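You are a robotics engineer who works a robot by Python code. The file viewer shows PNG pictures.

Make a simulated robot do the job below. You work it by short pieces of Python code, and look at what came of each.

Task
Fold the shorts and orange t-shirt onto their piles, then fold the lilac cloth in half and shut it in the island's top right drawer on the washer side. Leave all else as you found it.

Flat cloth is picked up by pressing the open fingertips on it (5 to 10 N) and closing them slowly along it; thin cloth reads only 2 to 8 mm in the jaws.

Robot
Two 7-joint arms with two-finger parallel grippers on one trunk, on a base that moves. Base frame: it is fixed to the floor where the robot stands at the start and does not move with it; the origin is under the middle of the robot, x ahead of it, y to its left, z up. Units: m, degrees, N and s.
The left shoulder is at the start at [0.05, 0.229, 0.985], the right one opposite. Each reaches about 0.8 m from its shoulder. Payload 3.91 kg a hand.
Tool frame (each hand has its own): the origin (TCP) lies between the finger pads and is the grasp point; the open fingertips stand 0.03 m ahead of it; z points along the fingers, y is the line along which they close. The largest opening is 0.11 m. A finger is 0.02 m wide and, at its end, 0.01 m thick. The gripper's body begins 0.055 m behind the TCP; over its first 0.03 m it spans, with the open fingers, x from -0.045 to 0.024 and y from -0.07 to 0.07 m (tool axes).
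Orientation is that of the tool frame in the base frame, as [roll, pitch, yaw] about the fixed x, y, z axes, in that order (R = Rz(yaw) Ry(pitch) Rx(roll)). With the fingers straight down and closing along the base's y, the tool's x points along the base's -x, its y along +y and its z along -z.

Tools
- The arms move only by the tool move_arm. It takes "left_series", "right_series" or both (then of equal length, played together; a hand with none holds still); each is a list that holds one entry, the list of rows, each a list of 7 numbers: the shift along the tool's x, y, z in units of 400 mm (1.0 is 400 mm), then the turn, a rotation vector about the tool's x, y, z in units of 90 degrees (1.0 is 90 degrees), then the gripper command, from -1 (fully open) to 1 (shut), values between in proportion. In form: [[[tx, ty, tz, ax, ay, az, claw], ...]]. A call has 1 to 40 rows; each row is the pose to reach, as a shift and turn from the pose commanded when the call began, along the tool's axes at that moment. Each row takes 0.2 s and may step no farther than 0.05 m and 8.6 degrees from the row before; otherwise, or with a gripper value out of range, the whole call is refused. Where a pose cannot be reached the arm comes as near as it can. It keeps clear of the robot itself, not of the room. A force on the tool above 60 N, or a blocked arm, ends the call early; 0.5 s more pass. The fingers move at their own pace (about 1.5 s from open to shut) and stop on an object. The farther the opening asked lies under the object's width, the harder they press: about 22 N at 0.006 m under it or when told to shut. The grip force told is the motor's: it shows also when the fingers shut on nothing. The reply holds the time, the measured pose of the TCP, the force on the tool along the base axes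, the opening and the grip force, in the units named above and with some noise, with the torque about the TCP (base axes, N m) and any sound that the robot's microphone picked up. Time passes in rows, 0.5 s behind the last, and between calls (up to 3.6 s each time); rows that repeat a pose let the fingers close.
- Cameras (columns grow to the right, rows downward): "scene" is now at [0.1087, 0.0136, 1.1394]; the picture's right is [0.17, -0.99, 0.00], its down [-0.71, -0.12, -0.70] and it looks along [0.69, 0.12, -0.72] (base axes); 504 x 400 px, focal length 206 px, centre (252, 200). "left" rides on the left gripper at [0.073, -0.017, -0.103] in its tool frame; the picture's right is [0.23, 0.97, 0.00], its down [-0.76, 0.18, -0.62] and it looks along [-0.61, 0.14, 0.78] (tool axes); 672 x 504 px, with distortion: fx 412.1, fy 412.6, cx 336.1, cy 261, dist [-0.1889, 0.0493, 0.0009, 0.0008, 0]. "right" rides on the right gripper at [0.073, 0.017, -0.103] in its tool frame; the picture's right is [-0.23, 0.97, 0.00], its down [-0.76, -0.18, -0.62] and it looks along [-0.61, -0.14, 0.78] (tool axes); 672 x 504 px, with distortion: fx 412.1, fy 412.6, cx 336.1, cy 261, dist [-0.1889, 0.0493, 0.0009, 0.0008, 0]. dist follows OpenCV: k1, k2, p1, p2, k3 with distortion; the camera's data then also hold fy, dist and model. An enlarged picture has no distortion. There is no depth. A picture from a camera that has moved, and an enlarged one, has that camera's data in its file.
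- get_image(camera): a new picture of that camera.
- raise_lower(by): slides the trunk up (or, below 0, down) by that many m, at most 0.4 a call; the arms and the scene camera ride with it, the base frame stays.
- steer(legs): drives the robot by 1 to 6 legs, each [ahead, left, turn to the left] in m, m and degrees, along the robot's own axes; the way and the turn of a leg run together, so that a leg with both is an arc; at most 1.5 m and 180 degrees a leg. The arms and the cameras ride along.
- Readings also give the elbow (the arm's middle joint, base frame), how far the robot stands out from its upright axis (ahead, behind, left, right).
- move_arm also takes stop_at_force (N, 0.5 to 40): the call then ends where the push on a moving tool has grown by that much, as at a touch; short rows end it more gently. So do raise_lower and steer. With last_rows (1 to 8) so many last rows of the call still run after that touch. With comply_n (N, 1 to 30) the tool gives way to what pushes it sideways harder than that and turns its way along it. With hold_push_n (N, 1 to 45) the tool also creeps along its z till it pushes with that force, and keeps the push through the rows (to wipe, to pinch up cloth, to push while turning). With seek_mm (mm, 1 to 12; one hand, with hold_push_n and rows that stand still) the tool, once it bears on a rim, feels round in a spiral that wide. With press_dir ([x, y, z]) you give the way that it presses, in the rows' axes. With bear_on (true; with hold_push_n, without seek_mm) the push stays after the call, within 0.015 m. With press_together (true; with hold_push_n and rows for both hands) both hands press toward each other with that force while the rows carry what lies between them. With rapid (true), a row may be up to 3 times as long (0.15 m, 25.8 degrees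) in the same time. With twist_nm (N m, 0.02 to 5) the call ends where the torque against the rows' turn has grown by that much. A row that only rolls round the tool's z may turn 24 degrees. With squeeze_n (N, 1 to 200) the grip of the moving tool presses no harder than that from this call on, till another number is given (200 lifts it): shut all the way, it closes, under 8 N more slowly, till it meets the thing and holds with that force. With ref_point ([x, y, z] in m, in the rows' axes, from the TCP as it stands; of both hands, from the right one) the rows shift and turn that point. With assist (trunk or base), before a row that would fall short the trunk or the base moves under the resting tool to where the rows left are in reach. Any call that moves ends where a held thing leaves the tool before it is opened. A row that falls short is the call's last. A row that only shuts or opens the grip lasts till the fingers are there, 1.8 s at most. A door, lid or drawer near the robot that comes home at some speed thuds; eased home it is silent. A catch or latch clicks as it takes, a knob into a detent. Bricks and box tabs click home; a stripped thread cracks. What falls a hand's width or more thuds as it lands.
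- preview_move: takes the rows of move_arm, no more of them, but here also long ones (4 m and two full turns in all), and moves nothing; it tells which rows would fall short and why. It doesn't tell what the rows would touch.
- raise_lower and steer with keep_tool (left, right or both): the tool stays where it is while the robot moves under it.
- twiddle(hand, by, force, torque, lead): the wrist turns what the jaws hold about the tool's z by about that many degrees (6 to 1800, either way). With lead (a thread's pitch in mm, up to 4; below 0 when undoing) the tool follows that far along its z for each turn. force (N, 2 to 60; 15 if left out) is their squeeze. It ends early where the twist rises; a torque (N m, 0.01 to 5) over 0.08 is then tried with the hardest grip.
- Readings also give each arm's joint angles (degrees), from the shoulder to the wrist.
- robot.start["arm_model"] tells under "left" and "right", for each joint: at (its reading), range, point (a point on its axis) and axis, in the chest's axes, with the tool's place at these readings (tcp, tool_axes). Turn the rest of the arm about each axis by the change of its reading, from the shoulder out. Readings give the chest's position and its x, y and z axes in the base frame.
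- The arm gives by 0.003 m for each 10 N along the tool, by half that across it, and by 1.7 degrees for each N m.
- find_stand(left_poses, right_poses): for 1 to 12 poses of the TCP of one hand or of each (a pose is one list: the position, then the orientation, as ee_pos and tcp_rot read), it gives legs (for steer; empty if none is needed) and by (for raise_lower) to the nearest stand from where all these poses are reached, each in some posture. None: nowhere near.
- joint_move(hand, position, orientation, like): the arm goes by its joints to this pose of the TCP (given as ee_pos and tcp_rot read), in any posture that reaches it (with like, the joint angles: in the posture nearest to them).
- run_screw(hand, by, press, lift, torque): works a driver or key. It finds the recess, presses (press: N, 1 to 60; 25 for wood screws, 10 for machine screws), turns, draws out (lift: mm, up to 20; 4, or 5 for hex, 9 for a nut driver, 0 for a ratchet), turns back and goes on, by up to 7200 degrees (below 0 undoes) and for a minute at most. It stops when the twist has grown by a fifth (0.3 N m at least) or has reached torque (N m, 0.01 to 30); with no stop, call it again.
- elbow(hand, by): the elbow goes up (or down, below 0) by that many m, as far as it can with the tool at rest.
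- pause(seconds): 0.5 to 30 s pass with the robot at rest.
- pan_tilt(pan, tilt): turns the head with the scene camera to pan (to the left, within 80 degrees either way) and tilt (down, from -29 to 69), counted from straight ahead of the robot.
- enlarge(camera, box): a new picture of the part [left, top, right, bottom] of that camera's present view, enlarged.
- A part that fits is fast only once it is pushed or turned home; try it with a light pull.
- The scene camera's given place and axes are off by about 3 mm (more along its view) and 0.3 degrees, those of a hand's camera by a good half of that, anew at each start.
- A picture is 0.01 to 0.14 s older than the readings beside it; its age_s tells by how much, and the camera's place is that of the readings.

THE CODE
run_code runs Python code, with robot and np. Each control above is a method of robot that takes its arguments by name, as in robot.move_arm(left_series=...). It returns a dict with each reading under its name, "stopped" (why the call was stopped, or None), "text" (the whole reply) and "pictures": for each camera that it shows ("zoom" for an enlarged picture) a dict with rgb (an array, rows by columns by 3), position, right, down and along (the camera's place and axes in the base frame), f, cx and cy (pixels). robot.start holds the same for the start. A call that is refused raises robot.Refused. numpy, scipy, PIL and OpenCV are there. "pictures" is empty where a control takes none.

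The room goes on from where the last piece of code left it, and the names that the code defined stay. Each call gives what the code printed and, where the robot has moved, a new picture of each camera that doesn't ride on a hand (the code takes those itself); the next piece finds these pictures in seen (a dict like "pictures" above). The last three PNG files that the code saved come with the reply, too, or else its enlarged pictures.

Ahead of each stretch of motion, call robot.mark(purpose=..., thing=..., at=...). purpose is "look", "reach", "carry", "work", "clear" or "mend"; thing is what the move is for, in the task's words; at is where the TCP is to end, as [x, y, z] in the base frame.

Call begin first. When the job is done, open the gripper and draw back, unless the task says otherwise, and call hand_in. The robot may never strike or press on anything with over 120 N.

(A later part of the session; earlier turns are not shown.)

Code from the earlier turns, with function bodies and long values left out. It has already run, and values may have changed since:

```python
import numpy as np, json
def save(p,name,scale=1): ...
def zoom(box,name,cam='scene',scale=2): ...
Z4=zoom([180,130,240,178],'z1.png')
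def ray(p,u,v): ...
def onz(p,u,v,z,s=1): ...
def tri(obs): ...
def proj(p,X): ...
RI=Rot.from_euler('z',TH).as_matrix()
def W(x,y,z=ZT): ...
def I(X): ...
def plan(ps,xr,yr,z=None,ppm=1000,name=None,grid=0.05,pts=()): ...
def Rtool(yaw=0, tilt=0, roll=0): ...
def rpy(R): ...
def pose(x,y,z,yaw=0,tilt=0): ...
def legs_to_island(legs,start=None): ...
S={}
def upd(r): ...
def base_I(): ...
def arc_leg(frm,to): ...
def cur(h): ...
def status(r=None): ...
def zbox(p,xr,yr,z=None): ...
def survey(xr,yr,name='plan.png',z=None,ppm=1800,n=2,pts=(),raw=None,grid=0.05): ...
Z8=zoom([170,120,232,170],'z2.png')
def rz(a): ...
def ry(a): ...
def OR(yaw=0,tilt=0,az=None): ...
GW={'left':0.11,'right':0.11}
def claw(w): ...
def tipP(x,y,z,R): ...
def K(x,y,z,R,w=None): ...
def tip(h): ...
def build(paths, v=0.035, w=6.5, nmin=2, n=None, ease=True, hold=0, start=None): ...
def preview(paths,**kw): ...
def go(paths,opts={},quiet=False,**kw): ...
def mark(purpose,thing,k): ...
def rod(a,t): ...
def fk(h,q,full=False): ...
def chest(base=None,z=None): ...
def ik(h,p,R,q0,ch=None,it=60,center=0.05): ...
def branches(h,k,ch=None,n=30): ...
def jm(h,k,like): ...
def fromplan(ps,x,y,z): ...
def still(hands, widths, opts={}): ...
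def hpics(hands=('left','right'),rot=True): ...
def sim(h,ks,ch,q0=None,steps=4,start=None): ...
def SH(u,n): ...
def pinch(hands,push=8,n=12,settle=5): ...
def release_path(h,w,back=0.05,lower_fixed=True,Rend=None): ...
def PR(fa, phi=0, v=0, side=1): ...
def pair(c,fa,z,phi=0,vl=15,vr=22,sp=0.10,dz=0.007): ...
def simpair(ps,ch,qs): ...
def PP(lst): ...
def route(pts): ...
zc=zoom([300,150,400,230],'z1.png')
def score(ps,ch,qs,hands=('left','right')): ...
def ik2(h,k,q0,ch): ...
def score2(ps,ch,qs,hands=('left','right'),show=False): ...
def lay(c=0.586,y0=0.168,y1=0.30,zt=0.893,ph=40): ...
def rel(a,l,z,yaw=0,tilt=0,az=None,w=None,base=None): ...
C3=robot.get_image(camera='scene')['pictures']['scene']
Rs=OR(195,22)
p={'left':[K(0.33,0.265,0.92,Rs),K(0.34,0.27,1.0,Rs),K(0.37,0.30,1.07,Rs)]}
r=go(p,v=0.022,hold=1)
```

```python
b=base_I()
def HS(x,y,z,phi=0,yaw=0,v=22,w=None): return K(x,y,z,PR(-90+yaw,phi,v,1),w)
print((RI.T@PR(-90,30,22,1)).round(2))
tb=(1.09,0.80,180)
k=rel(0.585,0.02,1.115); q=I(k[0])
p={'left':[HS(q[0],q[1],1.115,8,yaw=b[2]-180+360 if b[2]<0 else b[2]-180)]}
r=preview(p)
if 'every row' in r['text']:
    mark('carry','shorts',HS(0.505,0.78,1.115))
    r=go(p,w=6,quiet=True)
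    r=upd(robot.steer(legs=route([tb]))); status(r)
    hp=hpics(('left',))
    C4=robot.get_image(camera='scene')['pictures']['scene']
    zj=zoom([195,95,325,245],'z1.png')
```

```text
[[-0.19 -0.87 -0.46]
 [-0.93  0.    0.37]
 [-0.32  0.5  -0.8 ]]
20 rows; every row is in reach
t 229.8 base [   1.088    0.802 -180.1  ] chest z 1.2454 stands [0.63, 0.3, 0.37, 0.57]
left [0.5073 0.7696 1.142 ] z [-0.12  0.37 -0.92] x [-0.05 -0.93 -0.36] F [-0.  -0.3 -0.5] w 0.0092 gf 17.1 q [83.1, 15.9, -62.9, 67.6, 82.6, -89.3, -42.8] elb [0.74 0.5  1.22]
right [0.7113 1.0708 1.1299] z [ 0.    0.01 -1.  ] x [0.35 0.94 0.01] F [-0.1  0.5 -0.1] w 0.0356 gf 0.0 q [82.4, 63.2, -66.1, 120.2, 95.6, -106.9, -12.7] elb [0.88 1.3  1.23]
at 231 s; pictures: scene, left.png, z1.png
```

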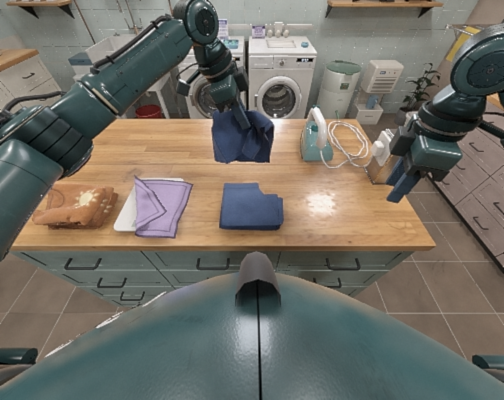

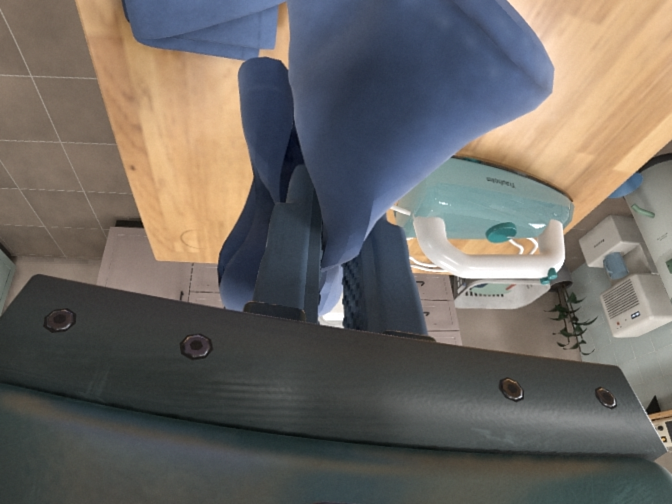

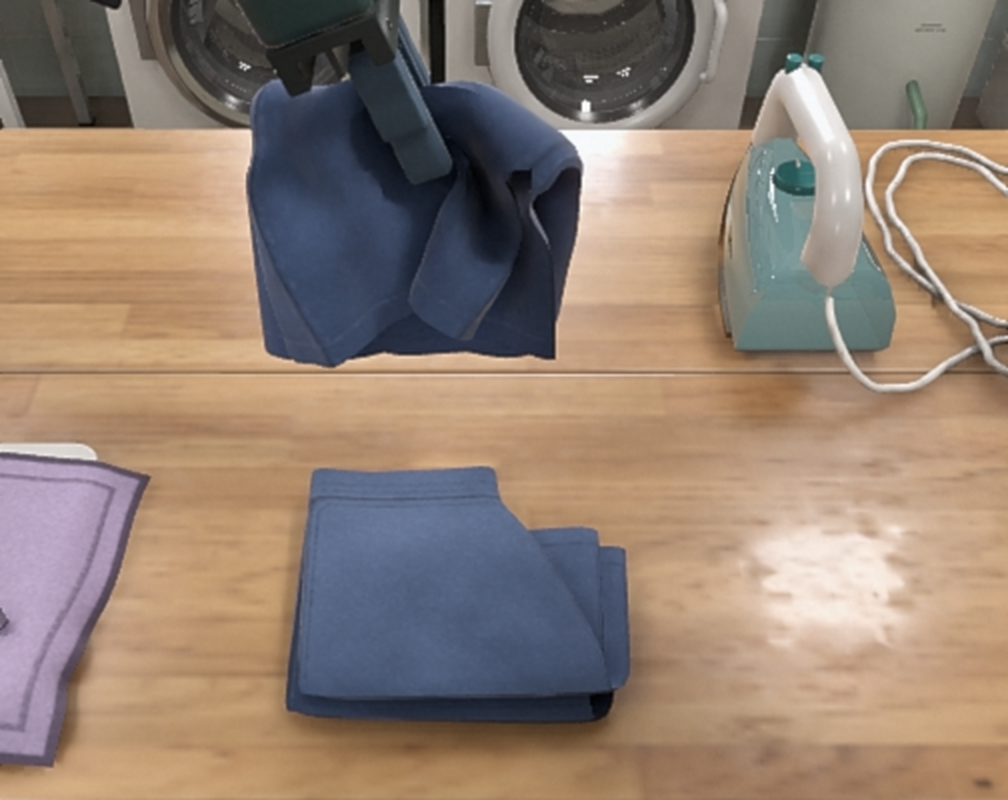

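```python
def onX(p,u,v,X,s=2):
    o,d=ray(p,u/s,v/s); oi=I(o); di=RI.T@d; return oi+di*(X-oi[0])/di[0]
print(tip('left'))
for uv in ((265,355),(335,365),(555,357),(248,175),(582,168),(465,338)): print(uv,onX(zj,*uv,0.505).round(3))
for uv in ((313,470),(495,468),(302,692),(622,687),(597,530)): print('pile',I(onz(zj,*uv,0.893,2)).round(3))
print(I(tri([(zj,313,470,2),(Z4,583,490,2)])[0]),I(tri([(zj,495,468,2),(Z4,213,460,2)])[0]))
```

```text
[0.5036 0.7806 1.1144]
(265, 355) [0.505 0.691 0.999]
(335, 365) [0.505 0.73  0.992]
(555, 357) [0.505 0.852 0.998]
(248, 175) [0.505 0.698 1.109]
(582, 168) [0.505 0.858 1.113]
(465, 338) [0.505 0.802 1.011]
pile [0.489 0.706 0.893]
pile [0.487 0.822 0.893]
pile [0.657 0.715 0.893]
pile [0.654 0.888 0.893]
pile [0.54  0.883 0.893]
[0.4799 0.697  0.8804] [0.4791 0.8166 0.8807]
at 231 s; pictures: none, as the robot has not moved
```

```python
zt=0.892; Yc=0.792
p={'left':[HS(0.445,Yc,zt+0.15,22),HS(0.437,Yc,zt+0.103,28),HS(0.50,Yc,zt+0.09,35),HS(0.56,Yc,zt+0.062,44),HS(0.605,Yc,zt+0.032,52)]}
r=preview(p,v=0.018)
if 'every row' in r['text']:
    mark('carry','shorts',p['left'][-1])
    r=go(p,v=0.018,w=5)
    hp=hpics(('left',))
    zk=zoom([205,165,305,245],'z1.png')
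```

```text
22 rows; every row is in reach
t 237.5 base [   1.088    0.802 -180.1  ] chest z 1.2455 stands [0.5, 0.3, 0.44, 0.56]
left [0.627  0.7806 0.9413] z [-0.73  0.38 -0.57] x [-0.29 -0.93 -0.23] F [-1.   0.2 -0.2] w 0.0088 gf 15.6 q [44.3, 33.0, -78.8, 114.5, 2.1, -59.1, -10.2] elb [0.85 0.42 1.06]
right [0.7116 1.0702 1.1301] z [ 0.    0.01 -1.  ] x [0.35 0.94 0.01] F [-0.2  0.4 -0.3] w 0.0356 gf 0.0 q [82.4, 63.2, -66.1, 120.2, 95.6, -106.9, -12.7] elb [0.88 1.3  1.23]
at 238 s; pictures: scene, left.png, z1.png
```

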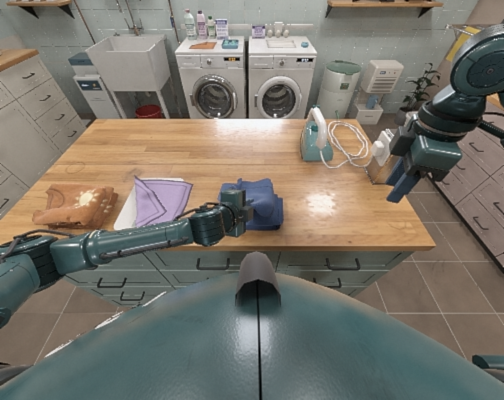

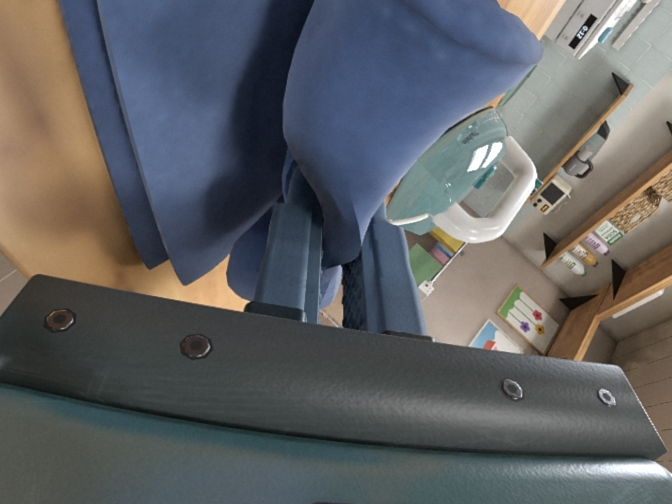

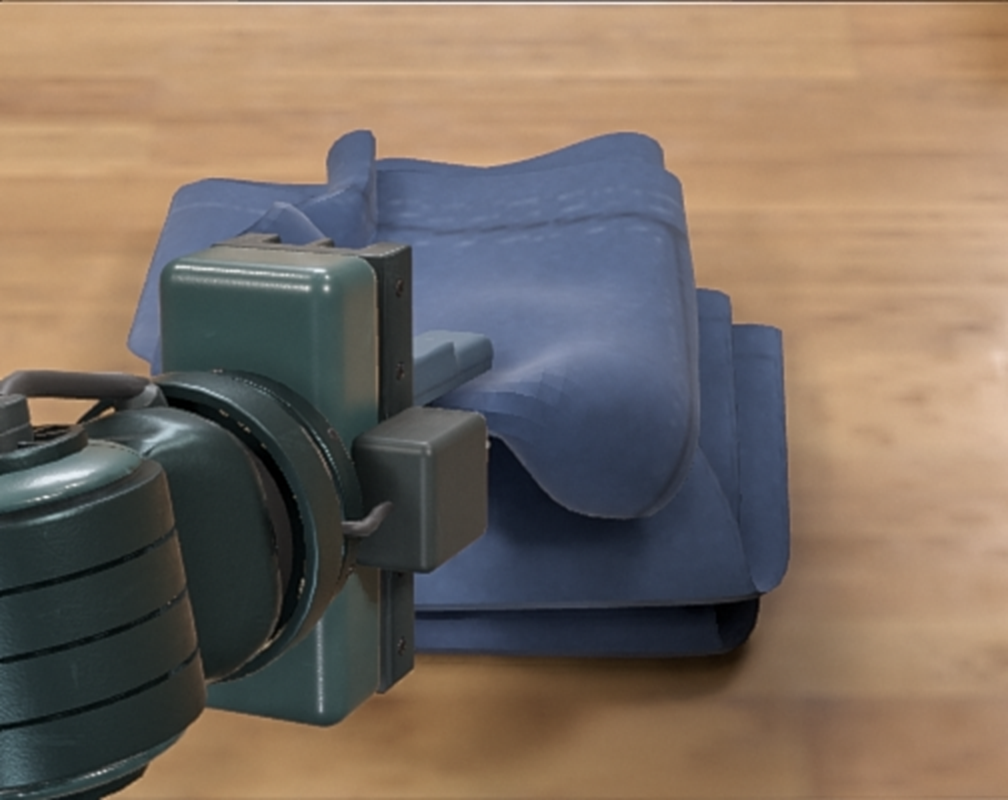

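```python
for uv,z_ in (((640,135),0.925),((190,182),0.905),((130,345),0.905),((690,300),0.915),((620,518),0.93)): print(I(onz(zk,*uv,z_,2)).round(3))
k=HS(0.619,0.799,zt+0.02,55)
mark('carry','shorts',k)
r=go({'left':[k]},v=0.008,opts=dict(stop_at_force=5))
GW['left']=S['left_gripper_width']
p={'left':release_path('left',0.04,0.06)}
p['left'].append(HS(0.70,0.74,1.02,35))
r=preview(p,v=0.015)
if 'every row' in r['text']:
    mark('clear','shorts',p['left'][-1])
    r=go({'left':p['left'][:1]},n=3,hold=1,quiet=True)
    r=go({'left':p['left'][1:]},v=0.018)
    hp=hpics(('left',))
    zk=zoom([205,165,305,245],'z1.png')
```

```text
[0.5   0.854 0.925]
[0.502 0.706 0.905]
[0.572 0.694 0.905]
[0.562 0.867 0.915]
[0.655 0.841 0.93 ]
t 239.1 base [   1.088    0.802 -180.1  ] chest z 1.2455 stands [0.48, 0.3, 0.44, 0.56]
left [0.6421 0.7881 0.9274] z [-0.76  0.37 -0.54] x [-0.31 -0.93 -0.21] F [-0.9 -0.7  0.2] w 0.0088 gf 16.2 q [40.7, 31.8, -80.2, 114.6, -5.6, -59.4, -8.4] elb [0.86 0.42 1.04]
right [0.7114 1.0703 1.13  ] z [ 0.    0.01 -1.  ] x [0.35 0.94 0.01] F [-0.2  0.3 -0.4] w 0.0356 gf 0.2 q [82.4, 63.2, -66.1, 120.2, 95.5, -106.9, -12.7] elb [0.88 1.3  1.23]
14 rows; every row is in reach
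t 242.4 base [   1.088    0.802 -180.1  ] chest z 1.2448 stands [0.44, 0.3, 0.5, 0.56]
left [0.7157 0.7281 1.0427] z [-0.54  0.37 -0.76] x [-0.22 -0.93 -0.3 ] F [-0.5 -0.2  0.2] w 0.0403 gf 0.1 q [53.0, 44.5, -67.4, 140.3, 37.6, -80.3, -11.3] elb [0.85 0.37 1.11]
right [0.7116 1.0703 1.1301] z [ 0.    0.01 -1.  ] x [0.35 0.94 0.01] F [-0.3  0.4 -0.3] w 0.0356 gf 0.1 q [82.5, 63.2, -66.1, 120.1, 95.6, -107.0, -12.7] elb [0.88 1.3  1.23]
at 242 s; pictures: scene, left.png, z1.png
```

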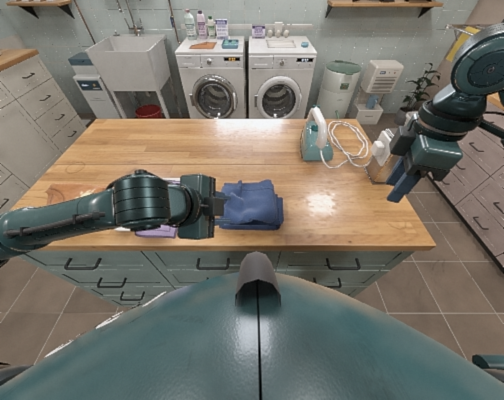

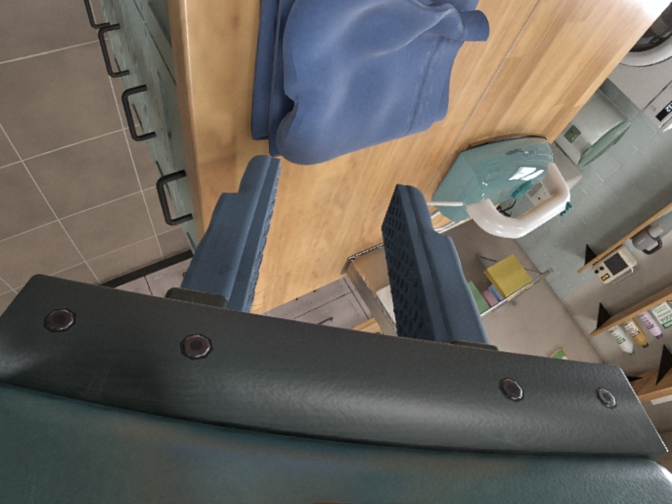

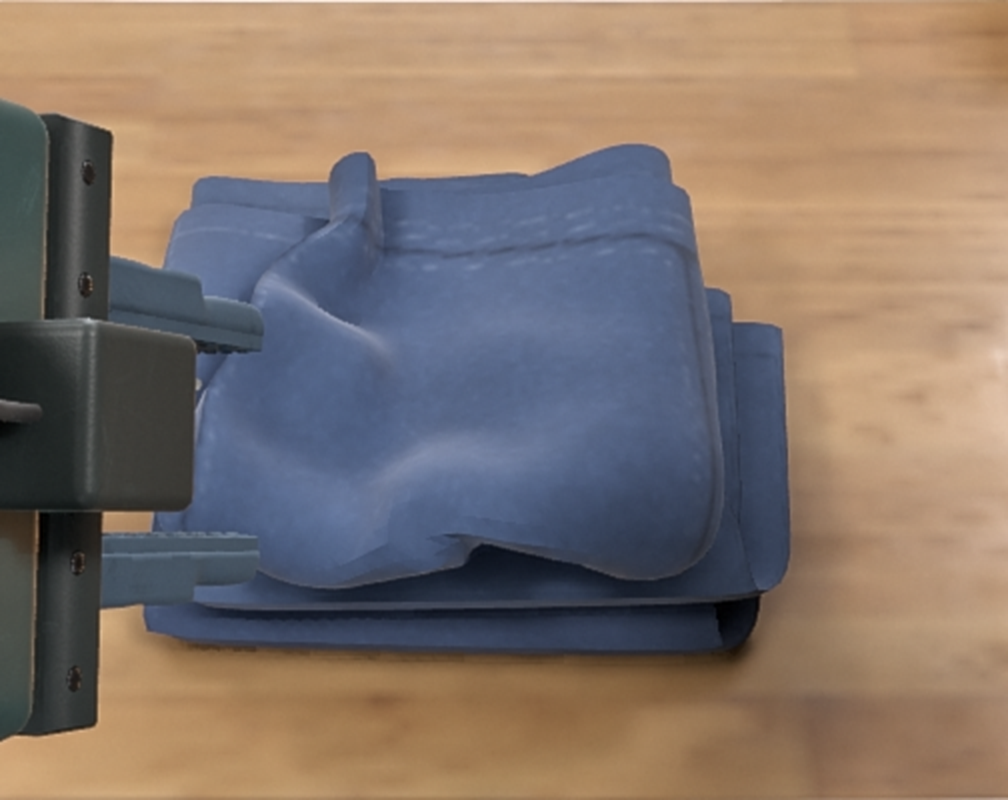

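```python
print('curl tip',I(tri([(hp['left'],487,25,1),(zk,352,158,2)])[0]),tri([(hp['left'],487,25,1),(zk,352,158,2)])[1])
hr=robot.get_image(camera='right')['pictures']['right']; save(hr,'right.png')
print(proj(hr,W(0.58,0.8,0.91)))
z=zoom([240,0,500,190],'z2.png',cam='left',scale=1.5)
```

```text
curl tip [0.4908 0.7594 0.9054] [np.float64(0.0005560994053080615), np.float64(0.0005560994053078616)]
[[370.5129 339.563 ]]
at 242 s; pictures: right.png, z2.png
```

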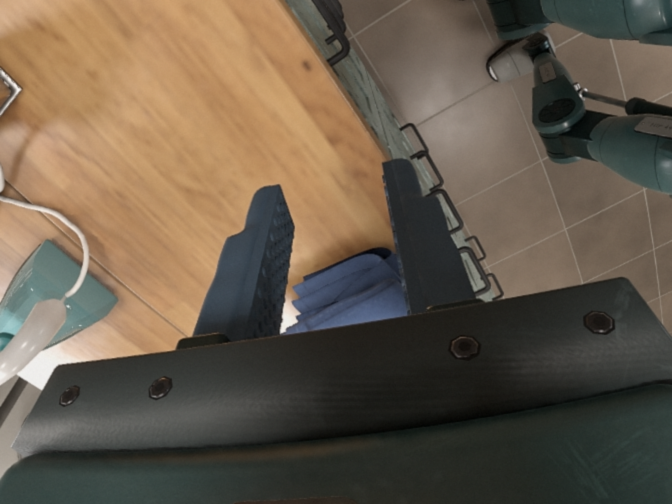

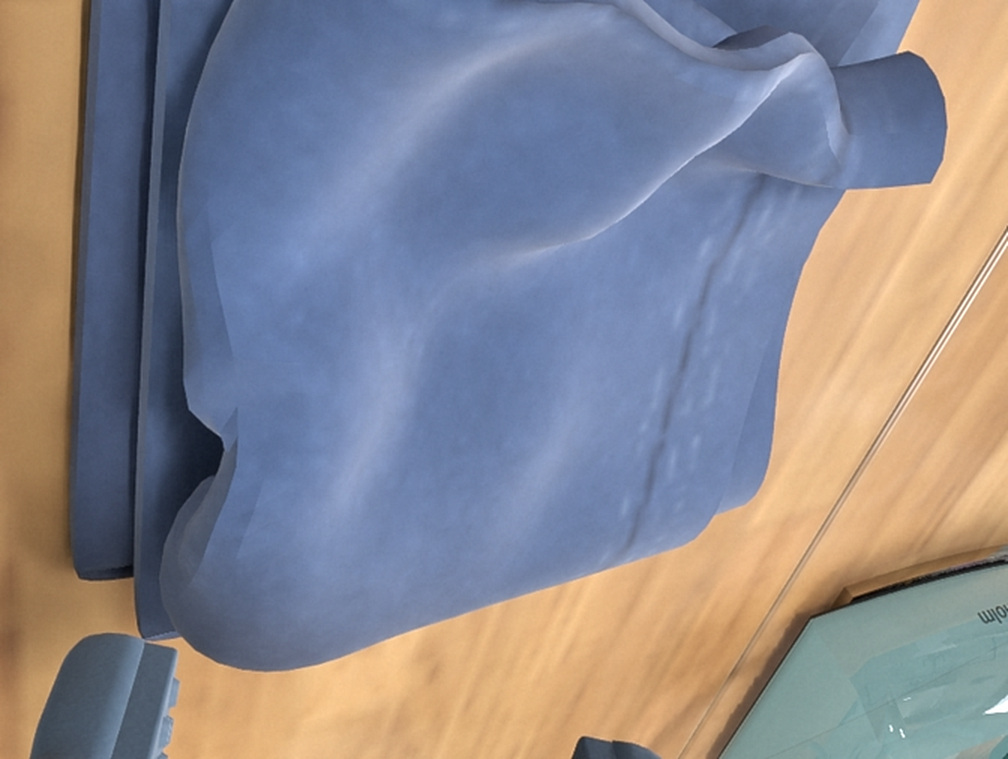

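```python
Ra=OR(90,5,180); Rb=OR(178,10)
p={'left':[K(0.60,0.77,0.99,OR(90,15,170),0.045),K(0.55,0.775,0.955,Ra),K(0.55,0.76,0.925,Ra),K(0.55,0.742,0.912,Ra)]}
r=preview(p,v=0.022)
if 'every row' in r['text']:
    mark('work','shorts',p['left'][-1])
    r=go(p,v=0.022,quiet=True)
    r=still(('left',),[0.045]*6,dict(hold_push_n=7)); status(r); print(tip('left'))
    hp=hpics(('left',))
    mark('work','shorts',K(0.635,0.79,0.91,Rb))
    r=go({'left':[K(0.55,0.742,0.955,Ra),K(0.59,0.765,0.985,OR(135,8,180),0.07),K(0.632,0.79,0.97,Rb,0.088)]},v=0.03,quiet=True)
    h2=robot.get_image(camera='left')['pictures']['left']; save(h2,'left2.png')
    zk=zoom([205,165,305,245],'z1.png')
```

```text
13 rows; every row is in reach
t 247.1 base [   1.088    0.802 -180.1  ] chest z 1.2457 stands [0.59, 0.3, 0.36, 0.56]
left [0.5517 0.743  0.9267] z [-0.08  0.   -1.  ] x [-0. -1.  0.] F [ 0.5 -0.9  2.4] w 0.0433 gf 0.0 q [64.0, 14.2, -72.3, 71.3, 59.0, -88.6, -37.4] elb [0.76 0.51 1.12]
right [0.7116 1.0701 1.1301] z [ 0.    0.01 -1.  ] x [0.35 0.94 0.01] F [-0.2  0.3 -0.3] w 0.0356 gf 0.1 q [82.4, 63.2, -66.1, 120.2, 95.5, -106.9, -12.7] elb [0.88 1.3  1.23]
[0.5492 0.743  0.8968]
at 251 s; pictures: scene, left.png, left2.png, z1.png
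```

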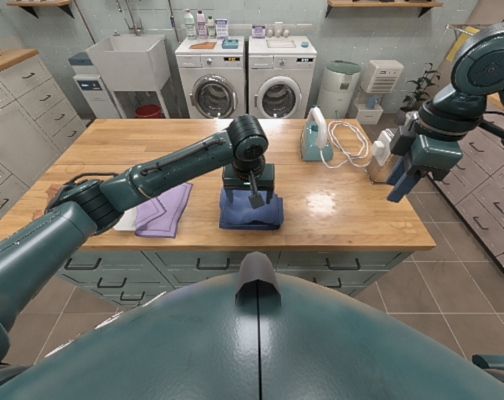

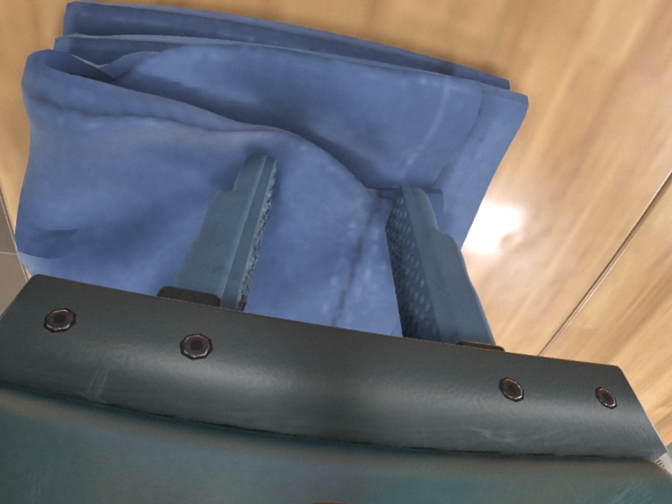

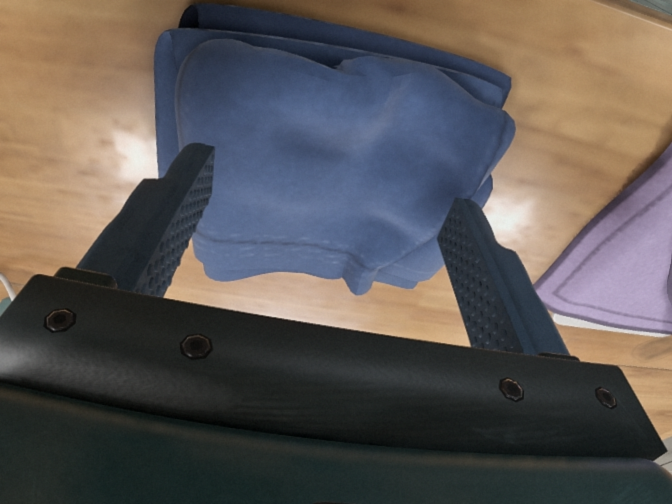

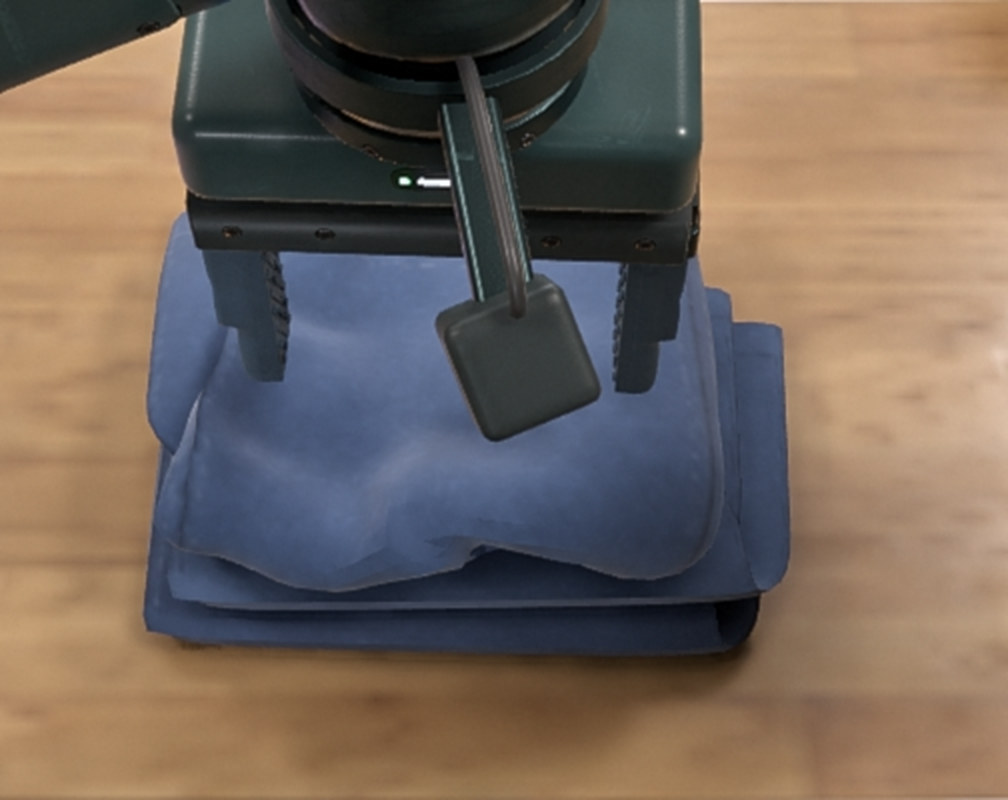

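```python
mark('work','shorts',K(0.635,0.797,0.90,Rb))
r=go({'left':[K(0.635,0.797,0.902,Rb)]},v=0.02,quiet=True)
r=still(('left',),[0.088]*6,dict(hold_push_n=7)); status(r); print(tip('left'))
mark('reach','lilac cloth',K(0.68,0.58,1.03,Rb))
r=go({'left':[K(0.636,0.797,0.95,Rb),K(0.66,0.72,1.02,OR(178,10),0.06),K(0.68,0.56,1.04,OR(178,10),0.05)]},v=0.03,quiet=True)
h2=robot.get_image(camera='left')['pictures']['left']; save(h2,'left2.png')
zk=zoom([205,165,305,245],'z1.png')
```

```text
t 254.8 base [   1.088    0.802 -180.1  ] chest z 1.2445 stands [0.49, 0.3, 0.34, 0.56]
left [0.6393 0.7972 0.9263] z [-0.18  0.01 -0.98] x [ 0.98 -0.04 -0.18] F [ 0.9 -0.5  4.5] w 0.0858 gf 0.5 q [55.8, 13.6, -72.2, 92.9, 47.5, -95.0, 67.8] elb [0.78 0.52 1.08]
right [0.7117 1.0702 1.1301] z [ 0.    0.01 -1.  ] x [0.35 0.94 0.01] F [-0.   0.2 -0.2] w 0.0356 gf 0.1 q [82.5, 63.2, -66.1, 120.1, 95.7, -107.0, -12.7] elb [0.88 1.3  1.23]
[0.634  0.7975 0.8968]
at 258 s; pictures: scene, left2.png, z1.png
```

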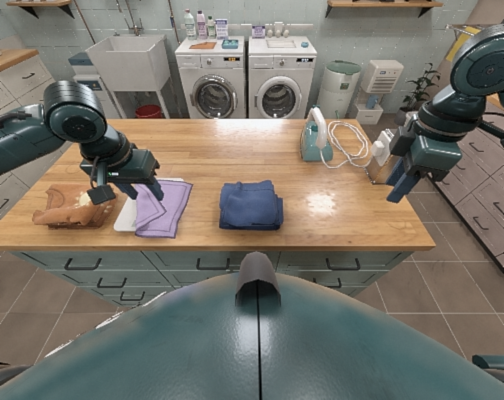

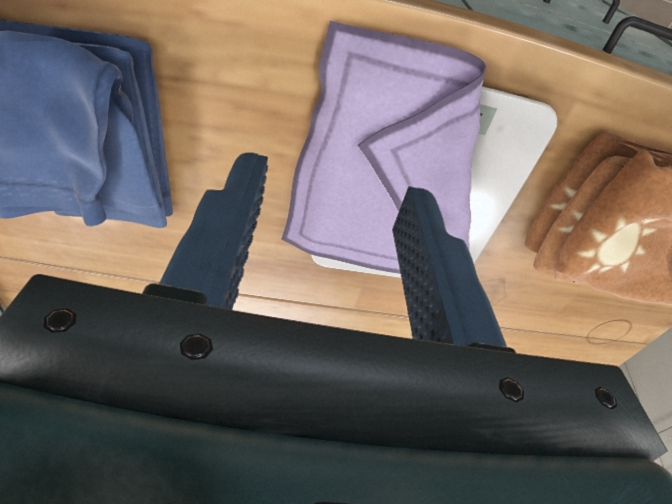

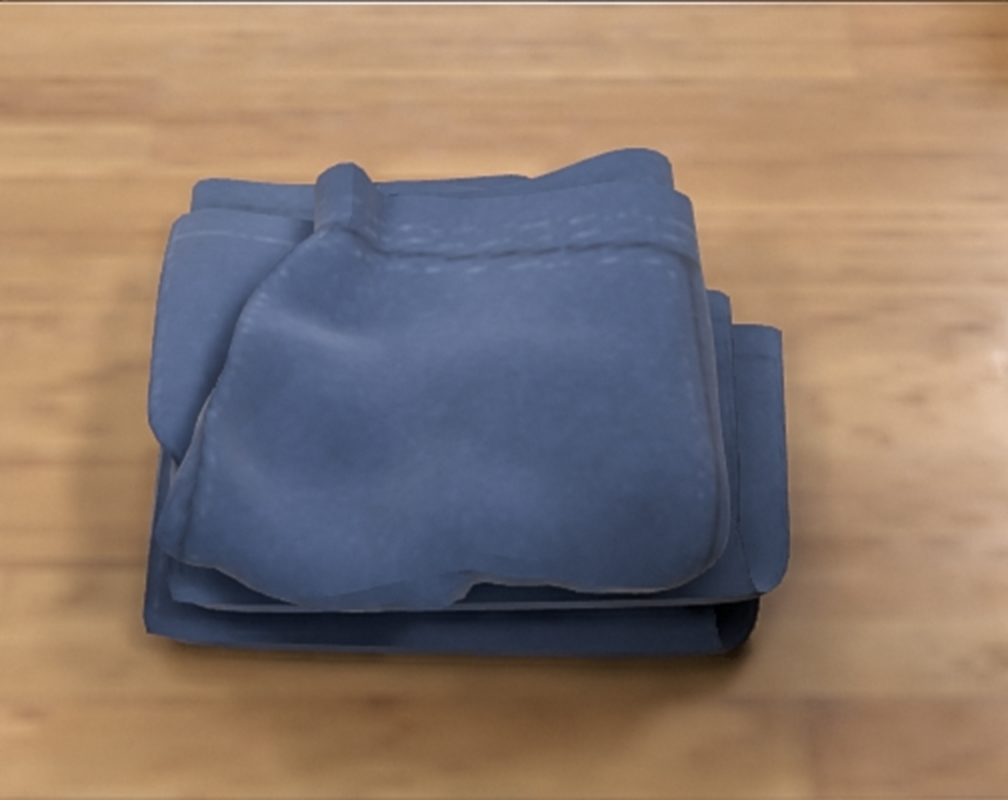

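```python
zl=zoom([108,168,202,244],'z1.png')
zm=zoom([260,5,570,290],'z2.png',cam='left',scale=1.5)
plan([h2],(0.40,0.74),(0.34,0.66),z=0.875,ppm=2600,name='p1.png')
```

```text
at 258 s; pictures: z1.png, z2.png, p1.png
```

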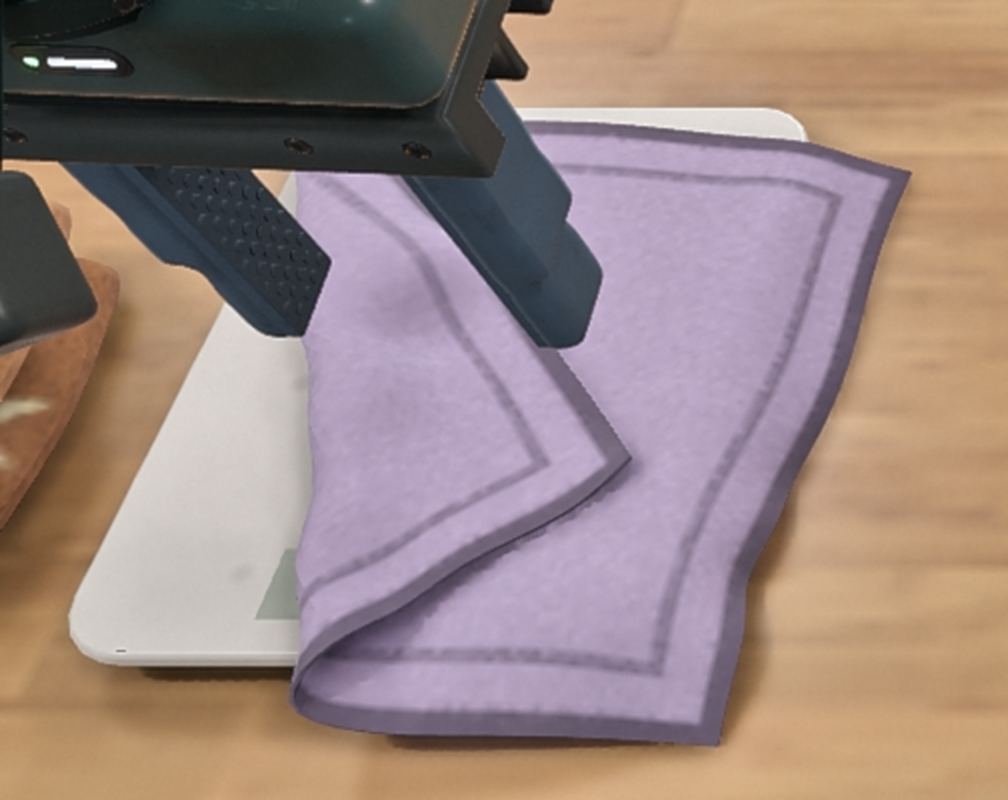

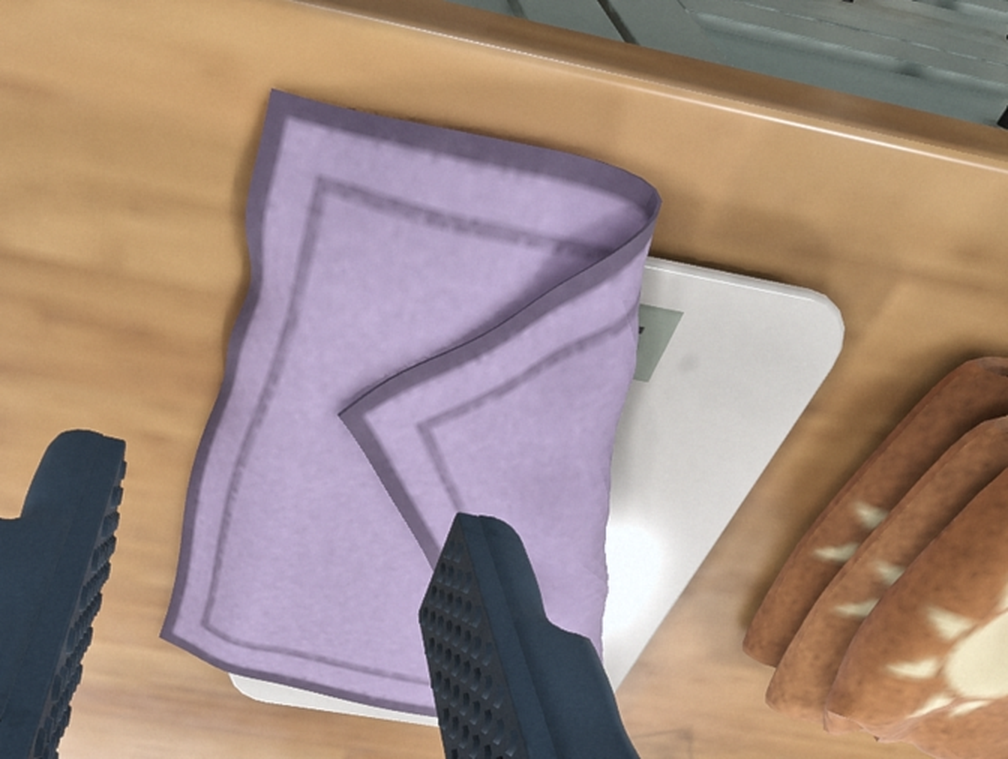

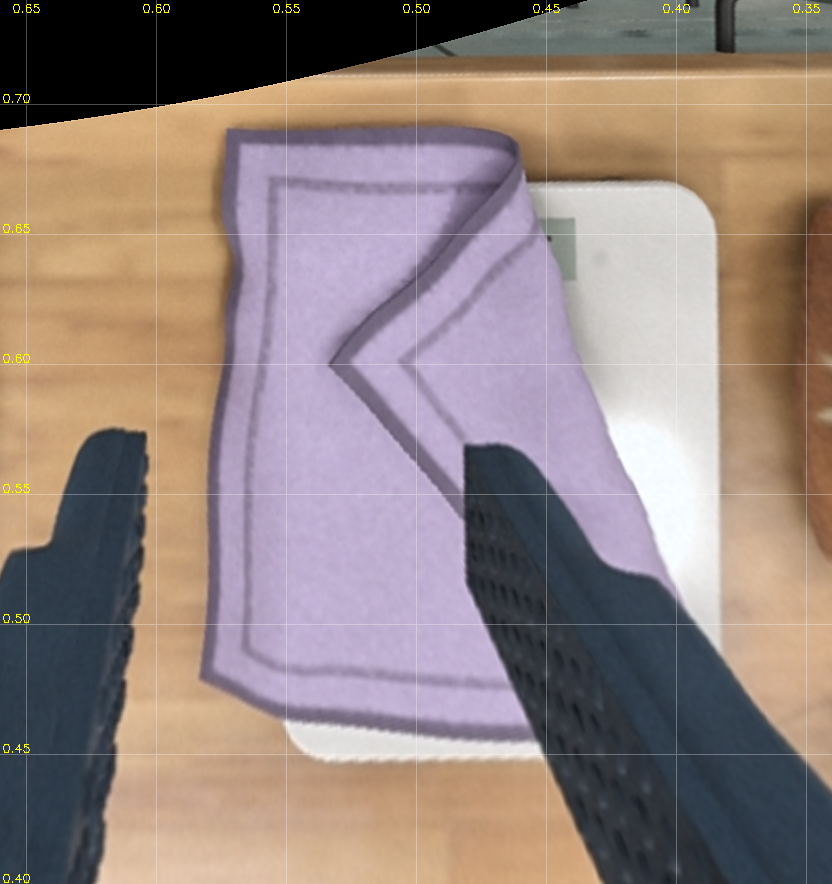

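```python
zn=zoom([90,150,200,245],'tmp.jpg')
for n,obs in (('A',[(zl,911,172,2),(zm,160,637,1.5),(Z8,57,681,2)]),('B',[(zl,719,744,2),(zm,273,89,1.5)]),('D',[(zl,632,458,2),(zm,338,414,1.5),(Z8,330,280,2)]),('C',[(Z8,822,628,2),(zc,683,121,2)]),('scale near-left',[(zl,120,651,2),(zm,815,300,1.5)]),('disp',[(zl,257,618,2),(zm,683,311,1.5),(Z8,693,218,2)]),('loop top',[(Z8,598,130,2),(zm,645,232,1.5)]),('loop side',[(zl,292,690,2),(zm,661,205,1.5)])):
    X,e=tri(obs); print(n,I(X).round(3),np.round(e,4))
```

```text
A [0.461 0.584 0.857] [0.0052 0.001  0.0055]
B [0.682 0.573 0.853] [0.0021 0.0021]
D [0.605 0.534 0.884] [0.005  0.001  0.0059]
C [0.451 0.377 0.889] [0.0058 0.0058]
scale near-left [0.669 0.411 0.881] [0.0039 0.0039]
disp [0.654 0.437 0.872] [0.0054 0.0016 0.0052]
loop top [0.681 0.464 0.887] [0.0019 0.0019]
loop side [0.686 0.469 0.889] [0.0033 0.0033]
at 258 s; pictures: 395_zoom.png
```

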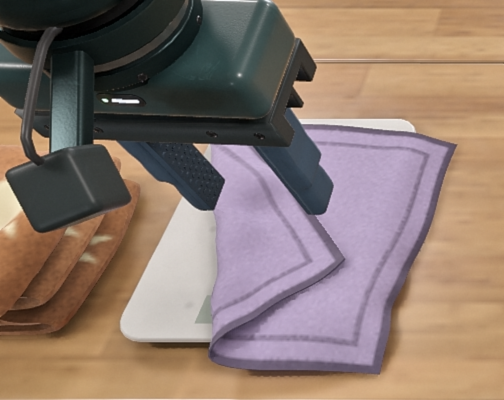

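```python
def RF(az,tilt,roll):
    # fingers toward azimuth az, tilt from vertical; roll 0: camera on top, jaws level; roll>0: camera swings to the fingers' right
    R=OR(az,tilt); return R@rz(roll)
print((RI.T@RF(190,62,90)).round(2))
tb=(1.085,0.47,180)
ch=chest(tb,1.245)
ks=[K(0.72,0.50,0.915,RF(192,64,105)),K(0.655,0.49,0.893,RF(192,64,105)),K(0.66,0.455,0.93,RF(192,62,45)),K(0.67,0.42,0.915,RF(192,60,-10))]
score2([[k] for k in ks],ch,[S['right_joint angles']],hands=('right',),show=True)
```

```text
[[ 0.17 -0.46 -0.87]
 [-0.98 -0.08 -0.15]
 [-0.    0.88 -0.47]]
right 0 0.0 [  9.  28. -72. 127. 139.  74.  -7.]
right 1 0.0 [  2.  18. -53. 116. 144.  58. -21.]
right 2 0.0001 [  7.  12. -58. 118. 147.  69. -85.]
right 3 0.0001 [   7.    6.  -60.  113.  144.   71. -139.]
at 258 s; pictures: none, as the robot has not moved
```

```python
ks=[K(0.72,0.50,0.915,RF(192,64,-105)),K(0.655,0.49,0.893,RF(192,64,-105)),K(0.66,0.455,0.93,RF(192,62,-45)),K(0.67,0.42,0.915,RF(192,60,15))]
print(score2([[k] for k in ks],ch,[[50,40,-70,120,20,-70,-20]],hands=('right',),show=True))
mark('reach','lilac cloth',ks[0])
r=upd(robot.steer(legs=route([tb]))); status(r)
k=K(0.735,0.505,0.925,RF(192,64,-105),0.024)
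p={'right':[K(0.72,0.6,1.02,RF(200,35,-95)),k],'left':[K(0.68,0.23,1.06,OR(150,10)),K(0.66,0.25,1.08,PR(-90,0,15,1))]}
preview(p)
```

```text
right 0 0.0 [ 28.  31. -90. 127. -35. -85. -24.]
right 1 0.0 [ 33.  28. -86. 116. -29. -75. -22.]
right 2 0.0 [ 18.  18. -68. 118. -30. -76.  16.]
right 3 0.0 [  2.   3. -56. 113. -38. -67.  61.]
[(0.0, (17, 4, 0))]
t 261.6 base [   1.083    0.46  -180.   ] chest z 1.2457 stands [0.44, 0.3, 0.56, 0.57]
left [0.6827 0.2208 1.0688] z [-0.18 -0.   -0.98] x [ 0.98 -0.03 -0.18] F [-0.1 -0.4  0.5] w 0.0493 gf 0.1 q [69.3, 60.1, -63.9, 124.1, 77.0, -97.2, 57.7] elb [ 0.88 -0.03  1.19]
right [0.7077 0.7309 1.1301] z [ 0.    0.01 -1.  ] x [0.35 0.94 0.01] F [0.1 0.5 0. ] w 0.0356 gf 0.0 q [82.4, 63.2, -66.1, 120.2, 95.5, -106.9, -12.7] elb [0.88 0.96 1.23]
21 rows; right hand would fall short: row 9, 10, 11, 12, 13, 14, 15, 16, 17, 18, 19, 20, 21 (row 9: joint 4 at its end (1 is at the shoulder); short by 0.012 m and 5.0 degrees; another posture of the arm reaches the last pose; with assist the robot looks for a place from which the rows are in reach)
at 262 s; pictures: scene
```

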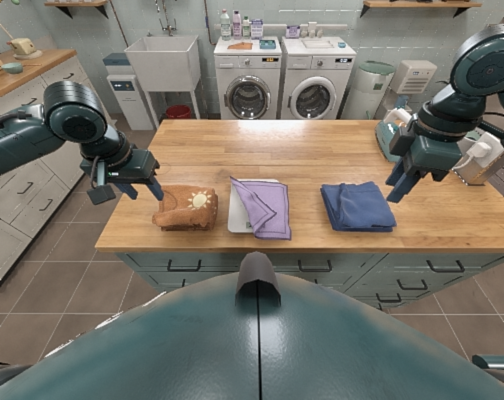

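```python
C5=robot.get_image(camera='scene')['pictures']['scene']
zo=zoom([220,172,300,246],'z1.png')
for mid in (K(0.63,0.60,1.02,RF(200,30,-95)),K(0.64,0.56,1.0,RF(195,35,-95))):
  for k in (K(0.725,0.503,0.92,RF(192,62,-105),0.024),):
    p={'right':[mid,K(0.69,0.52,0.955,RF(194,54,-102)),k],'left':[K(0.68,0.23,1.06,OR(160,10)),K(0.66,0.24,1.07,OR(120,12)),K(0.64,0.25,1.08,PR(-90,0,15,1))]}
    preview(p)
```

```text
22 rows; every row is in reach
22 rows; every row is in reach
at 262 s; pictures: scene, z1.png
```

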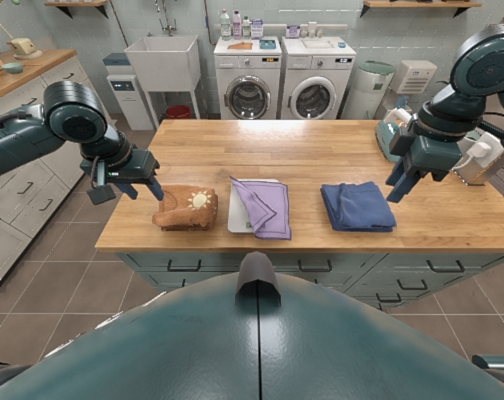

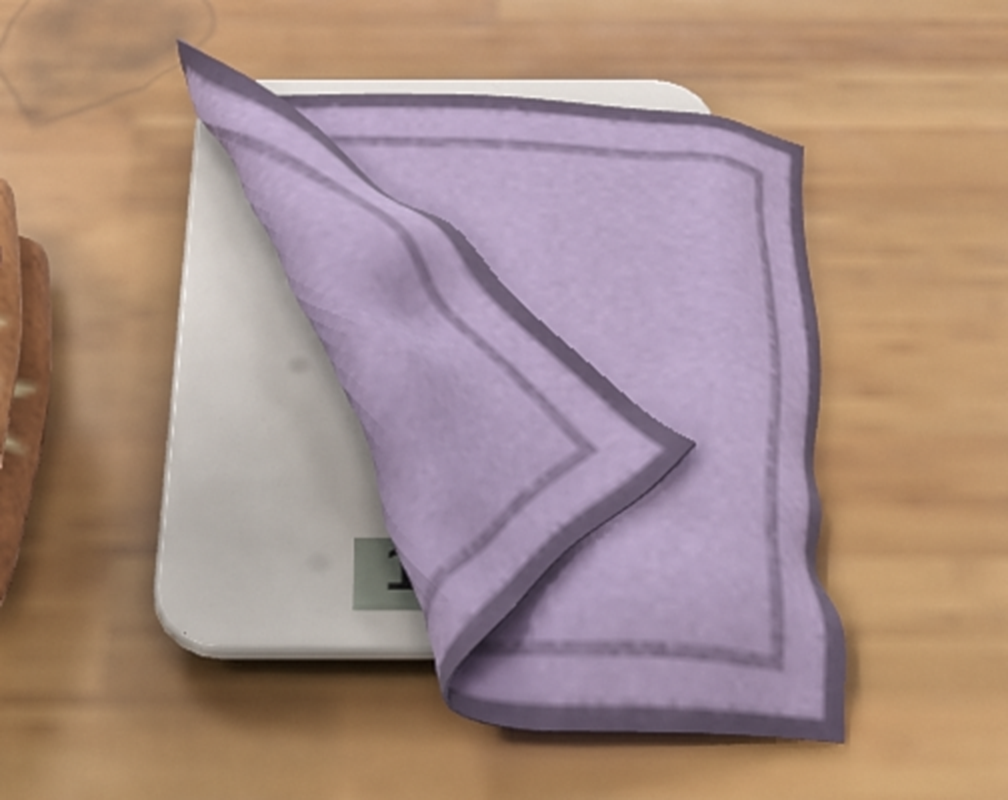

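```python
k=K(0.72,0.507,0.92,RF(192,62,-105),0.024)
p={'right':[K(0.64,0.58,1.01,RF(197,33,-95)),K(0.69,0.523,0.955,RF(194,54,-102)),k],'left':[K(0.68,0.23,1.06,OR(160,10)),K(0.66,0.24,1.07,OR(120,12)),K(0.62,0.25,1.07,PR(-90,0,15,1))]}
mark('reach','lilac cloth',k)
r=go(p,hold=1)
hp=hpics(('right',))
print(tip('right'))
```

```text
t 266.6 base [   1.083    0.46  -180.   ] chest z 1.245 stands [0.52, 0.3, 0.53, 0.44]
left [0.6202 0.2422 1.0996] z [-0.    0.26 -0.97] x [-0.   -0.97 -0.26] F [-0.1 -0.5  0. ] w 0.0493 gf 0.1 q [73.6, 51.3, -61.0, 100.7, 93.1, -96.4, -42.4] elb [0.84 0.   1.2 ]
right [0.7462 0.5115 0.9346] z [-0.86 -0.18 -0.47] x [-0.32  0.92  0.23] F [-0.1  0.3  0.7] w 0.0255 gf 0.0 q [47.0, 31.7, -106.8, 130.3, -25.2, -92.2, -10.7] elb [0.84 0.84 1.05]
[0.7203 0.506  0.9205]
at 267 s; pictures: scene, right.png
```

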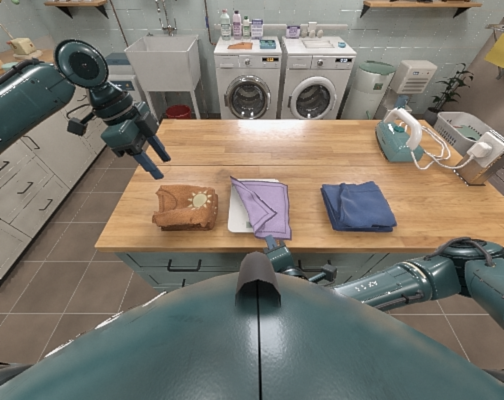

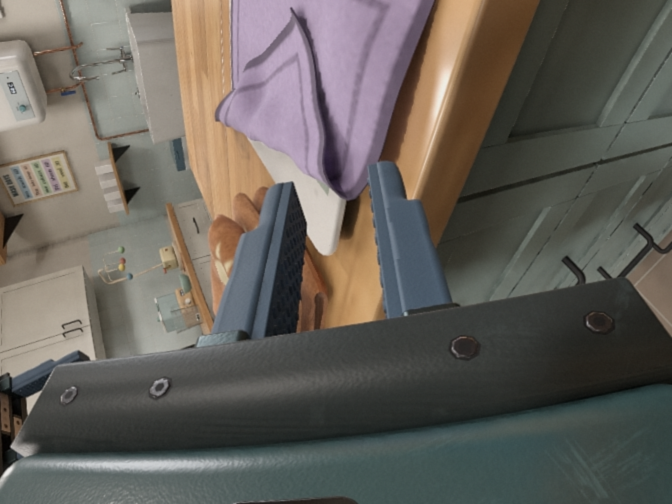

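```python
zp=zoom([200,0,460,215],'z1.png',cam='right',scale=1.5)
def curve3(p1,c1,s1,p2,c2,s2):
    c2=np.array(c2,float); t=np.linspace(0,len(c2)-1,200); d2=np.stack([np.interp(t,range(len(c2)),c2[:,i]) for i in(0,1)],1)
    out=[]
    for a in c1:
        best=min((tri([(p1,*a,s1),(p2,*b,s2)]) for b in d2),key=lambda x:x[1][0]); out.append(np.r_[I(best[0]),best[1][0]])
    return np.array(out)
print(curve3(zo,[(696,443),(640,495),(570,545),(520,605),(470,655),(448,690)],2,hp['right'],[(292,9),(311,50),(317,95),(327,140),(324,170),(332,190),(347,198)],1))
print('C',I(tri([(zo,178,40,2),(hp['right'],216,117,1)])[0]),'D',tri([(zo,696,443,2),(hp['right'],292,9,1)])[1],I(tri([(zo,696,443,2),(hp['right'],292,9,1)])[0]))
print('scale corner',I(onz(hp['right'],330,250,0.88)),I(onz(zo,170,645,0.875,2)))
```

```text
[[0.6137 0.5382 0.8956 0.0001]
 [0.6273 0.5223 0.8901 0.0002]
 [0.645  0.5021 0.8916 0.    ]
 [0.6663 0.488  0.8952 0.    ]
 [0.6838 0.4746 0.8994 0.0001]
 [0.6887 0.4694 0.8916 0.0009]]
C [0.4547 0.3851 0.9   ] D [np.float64(6.294015735859007e-05), np.float64(6.294015735870018e-05)] [0.6137 0.5382 0.8956]
scale corner [0.6631 0.4    0.88  ] [0.6664 0.3944 0.875 ]
at 267 s; pictures: z1.png
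```

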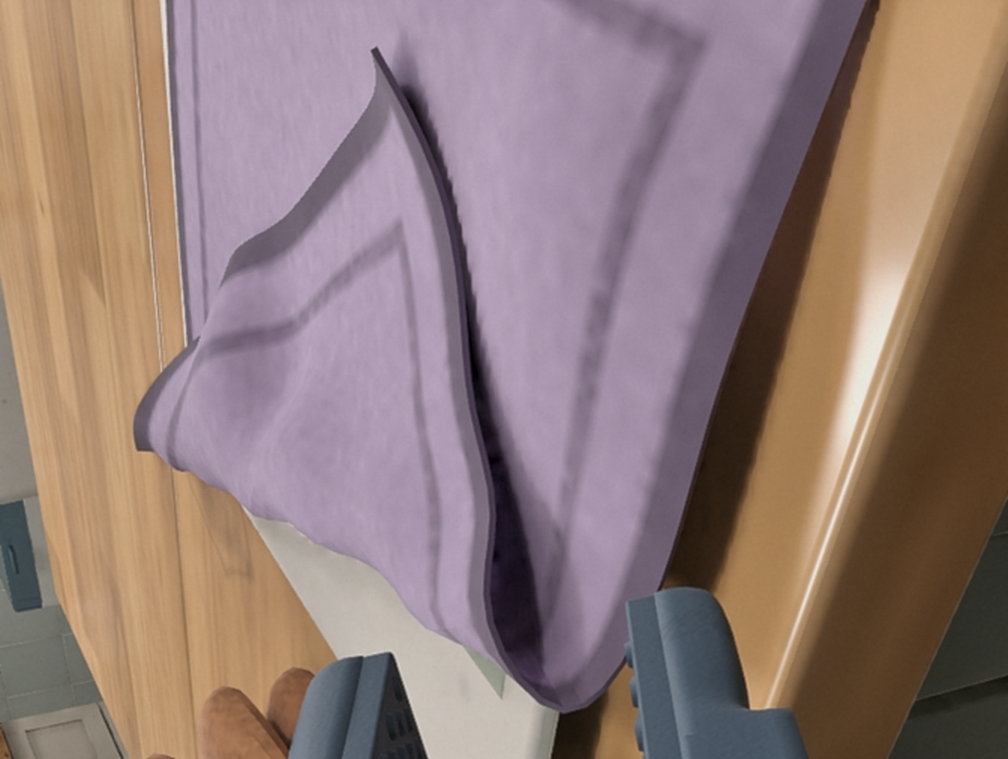

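```python
Rh=RF(203,68,-98)
p={'right':[K(0.703,0.494,0.899,Rh),K(0.676,0.483,0.898,Rh)]}
r=preview(p,v=0.01)
if 'every row' in r['text']:
    mark('reach','lilac cloth',p['right'][-1])
    r=go(p,v=0.01,hold=1)
    print(tip('right'))
    zp=zoom([230,90,450,270],'z1.png',cam='right',scale=1.5)
    zo2=zoom([235,205,295,255],'z2.png')
```

```text
7 rows; every row is in reach
t 268.6 base [   1.083    0.46  -180.   ] chest z 1.2459 stands [0.52, 0.3, 0.53, 0.45]
left [0.6203 0.2421 1.0994] z [-0.    0.26 -0.97] x [-0.   -0.97 -0.26] F [-0.1 -0.3  0. ] w 0.0493 gf 0.0 q [73.5, 51.3, -61.1, 100.7, 93.0, -96.2, -42.3] elb [0.84 0.   1.2 ]
right [0.7016 0.4939 0.9091] z [-0.85 -0.36 -0.38] x [-0.43  0.89  0.13] F [-0.1  0.4  0.3] w 0.0255 gf 0.0 q [49.9, 34.1, -108.2, 119.7, -31.6, -71.3, -0.2] elb [0.84 0.85 1.07]
[0.676  0.4832 0.8977]
at 269 s; pictures: scene, z1.png, z2.png
```

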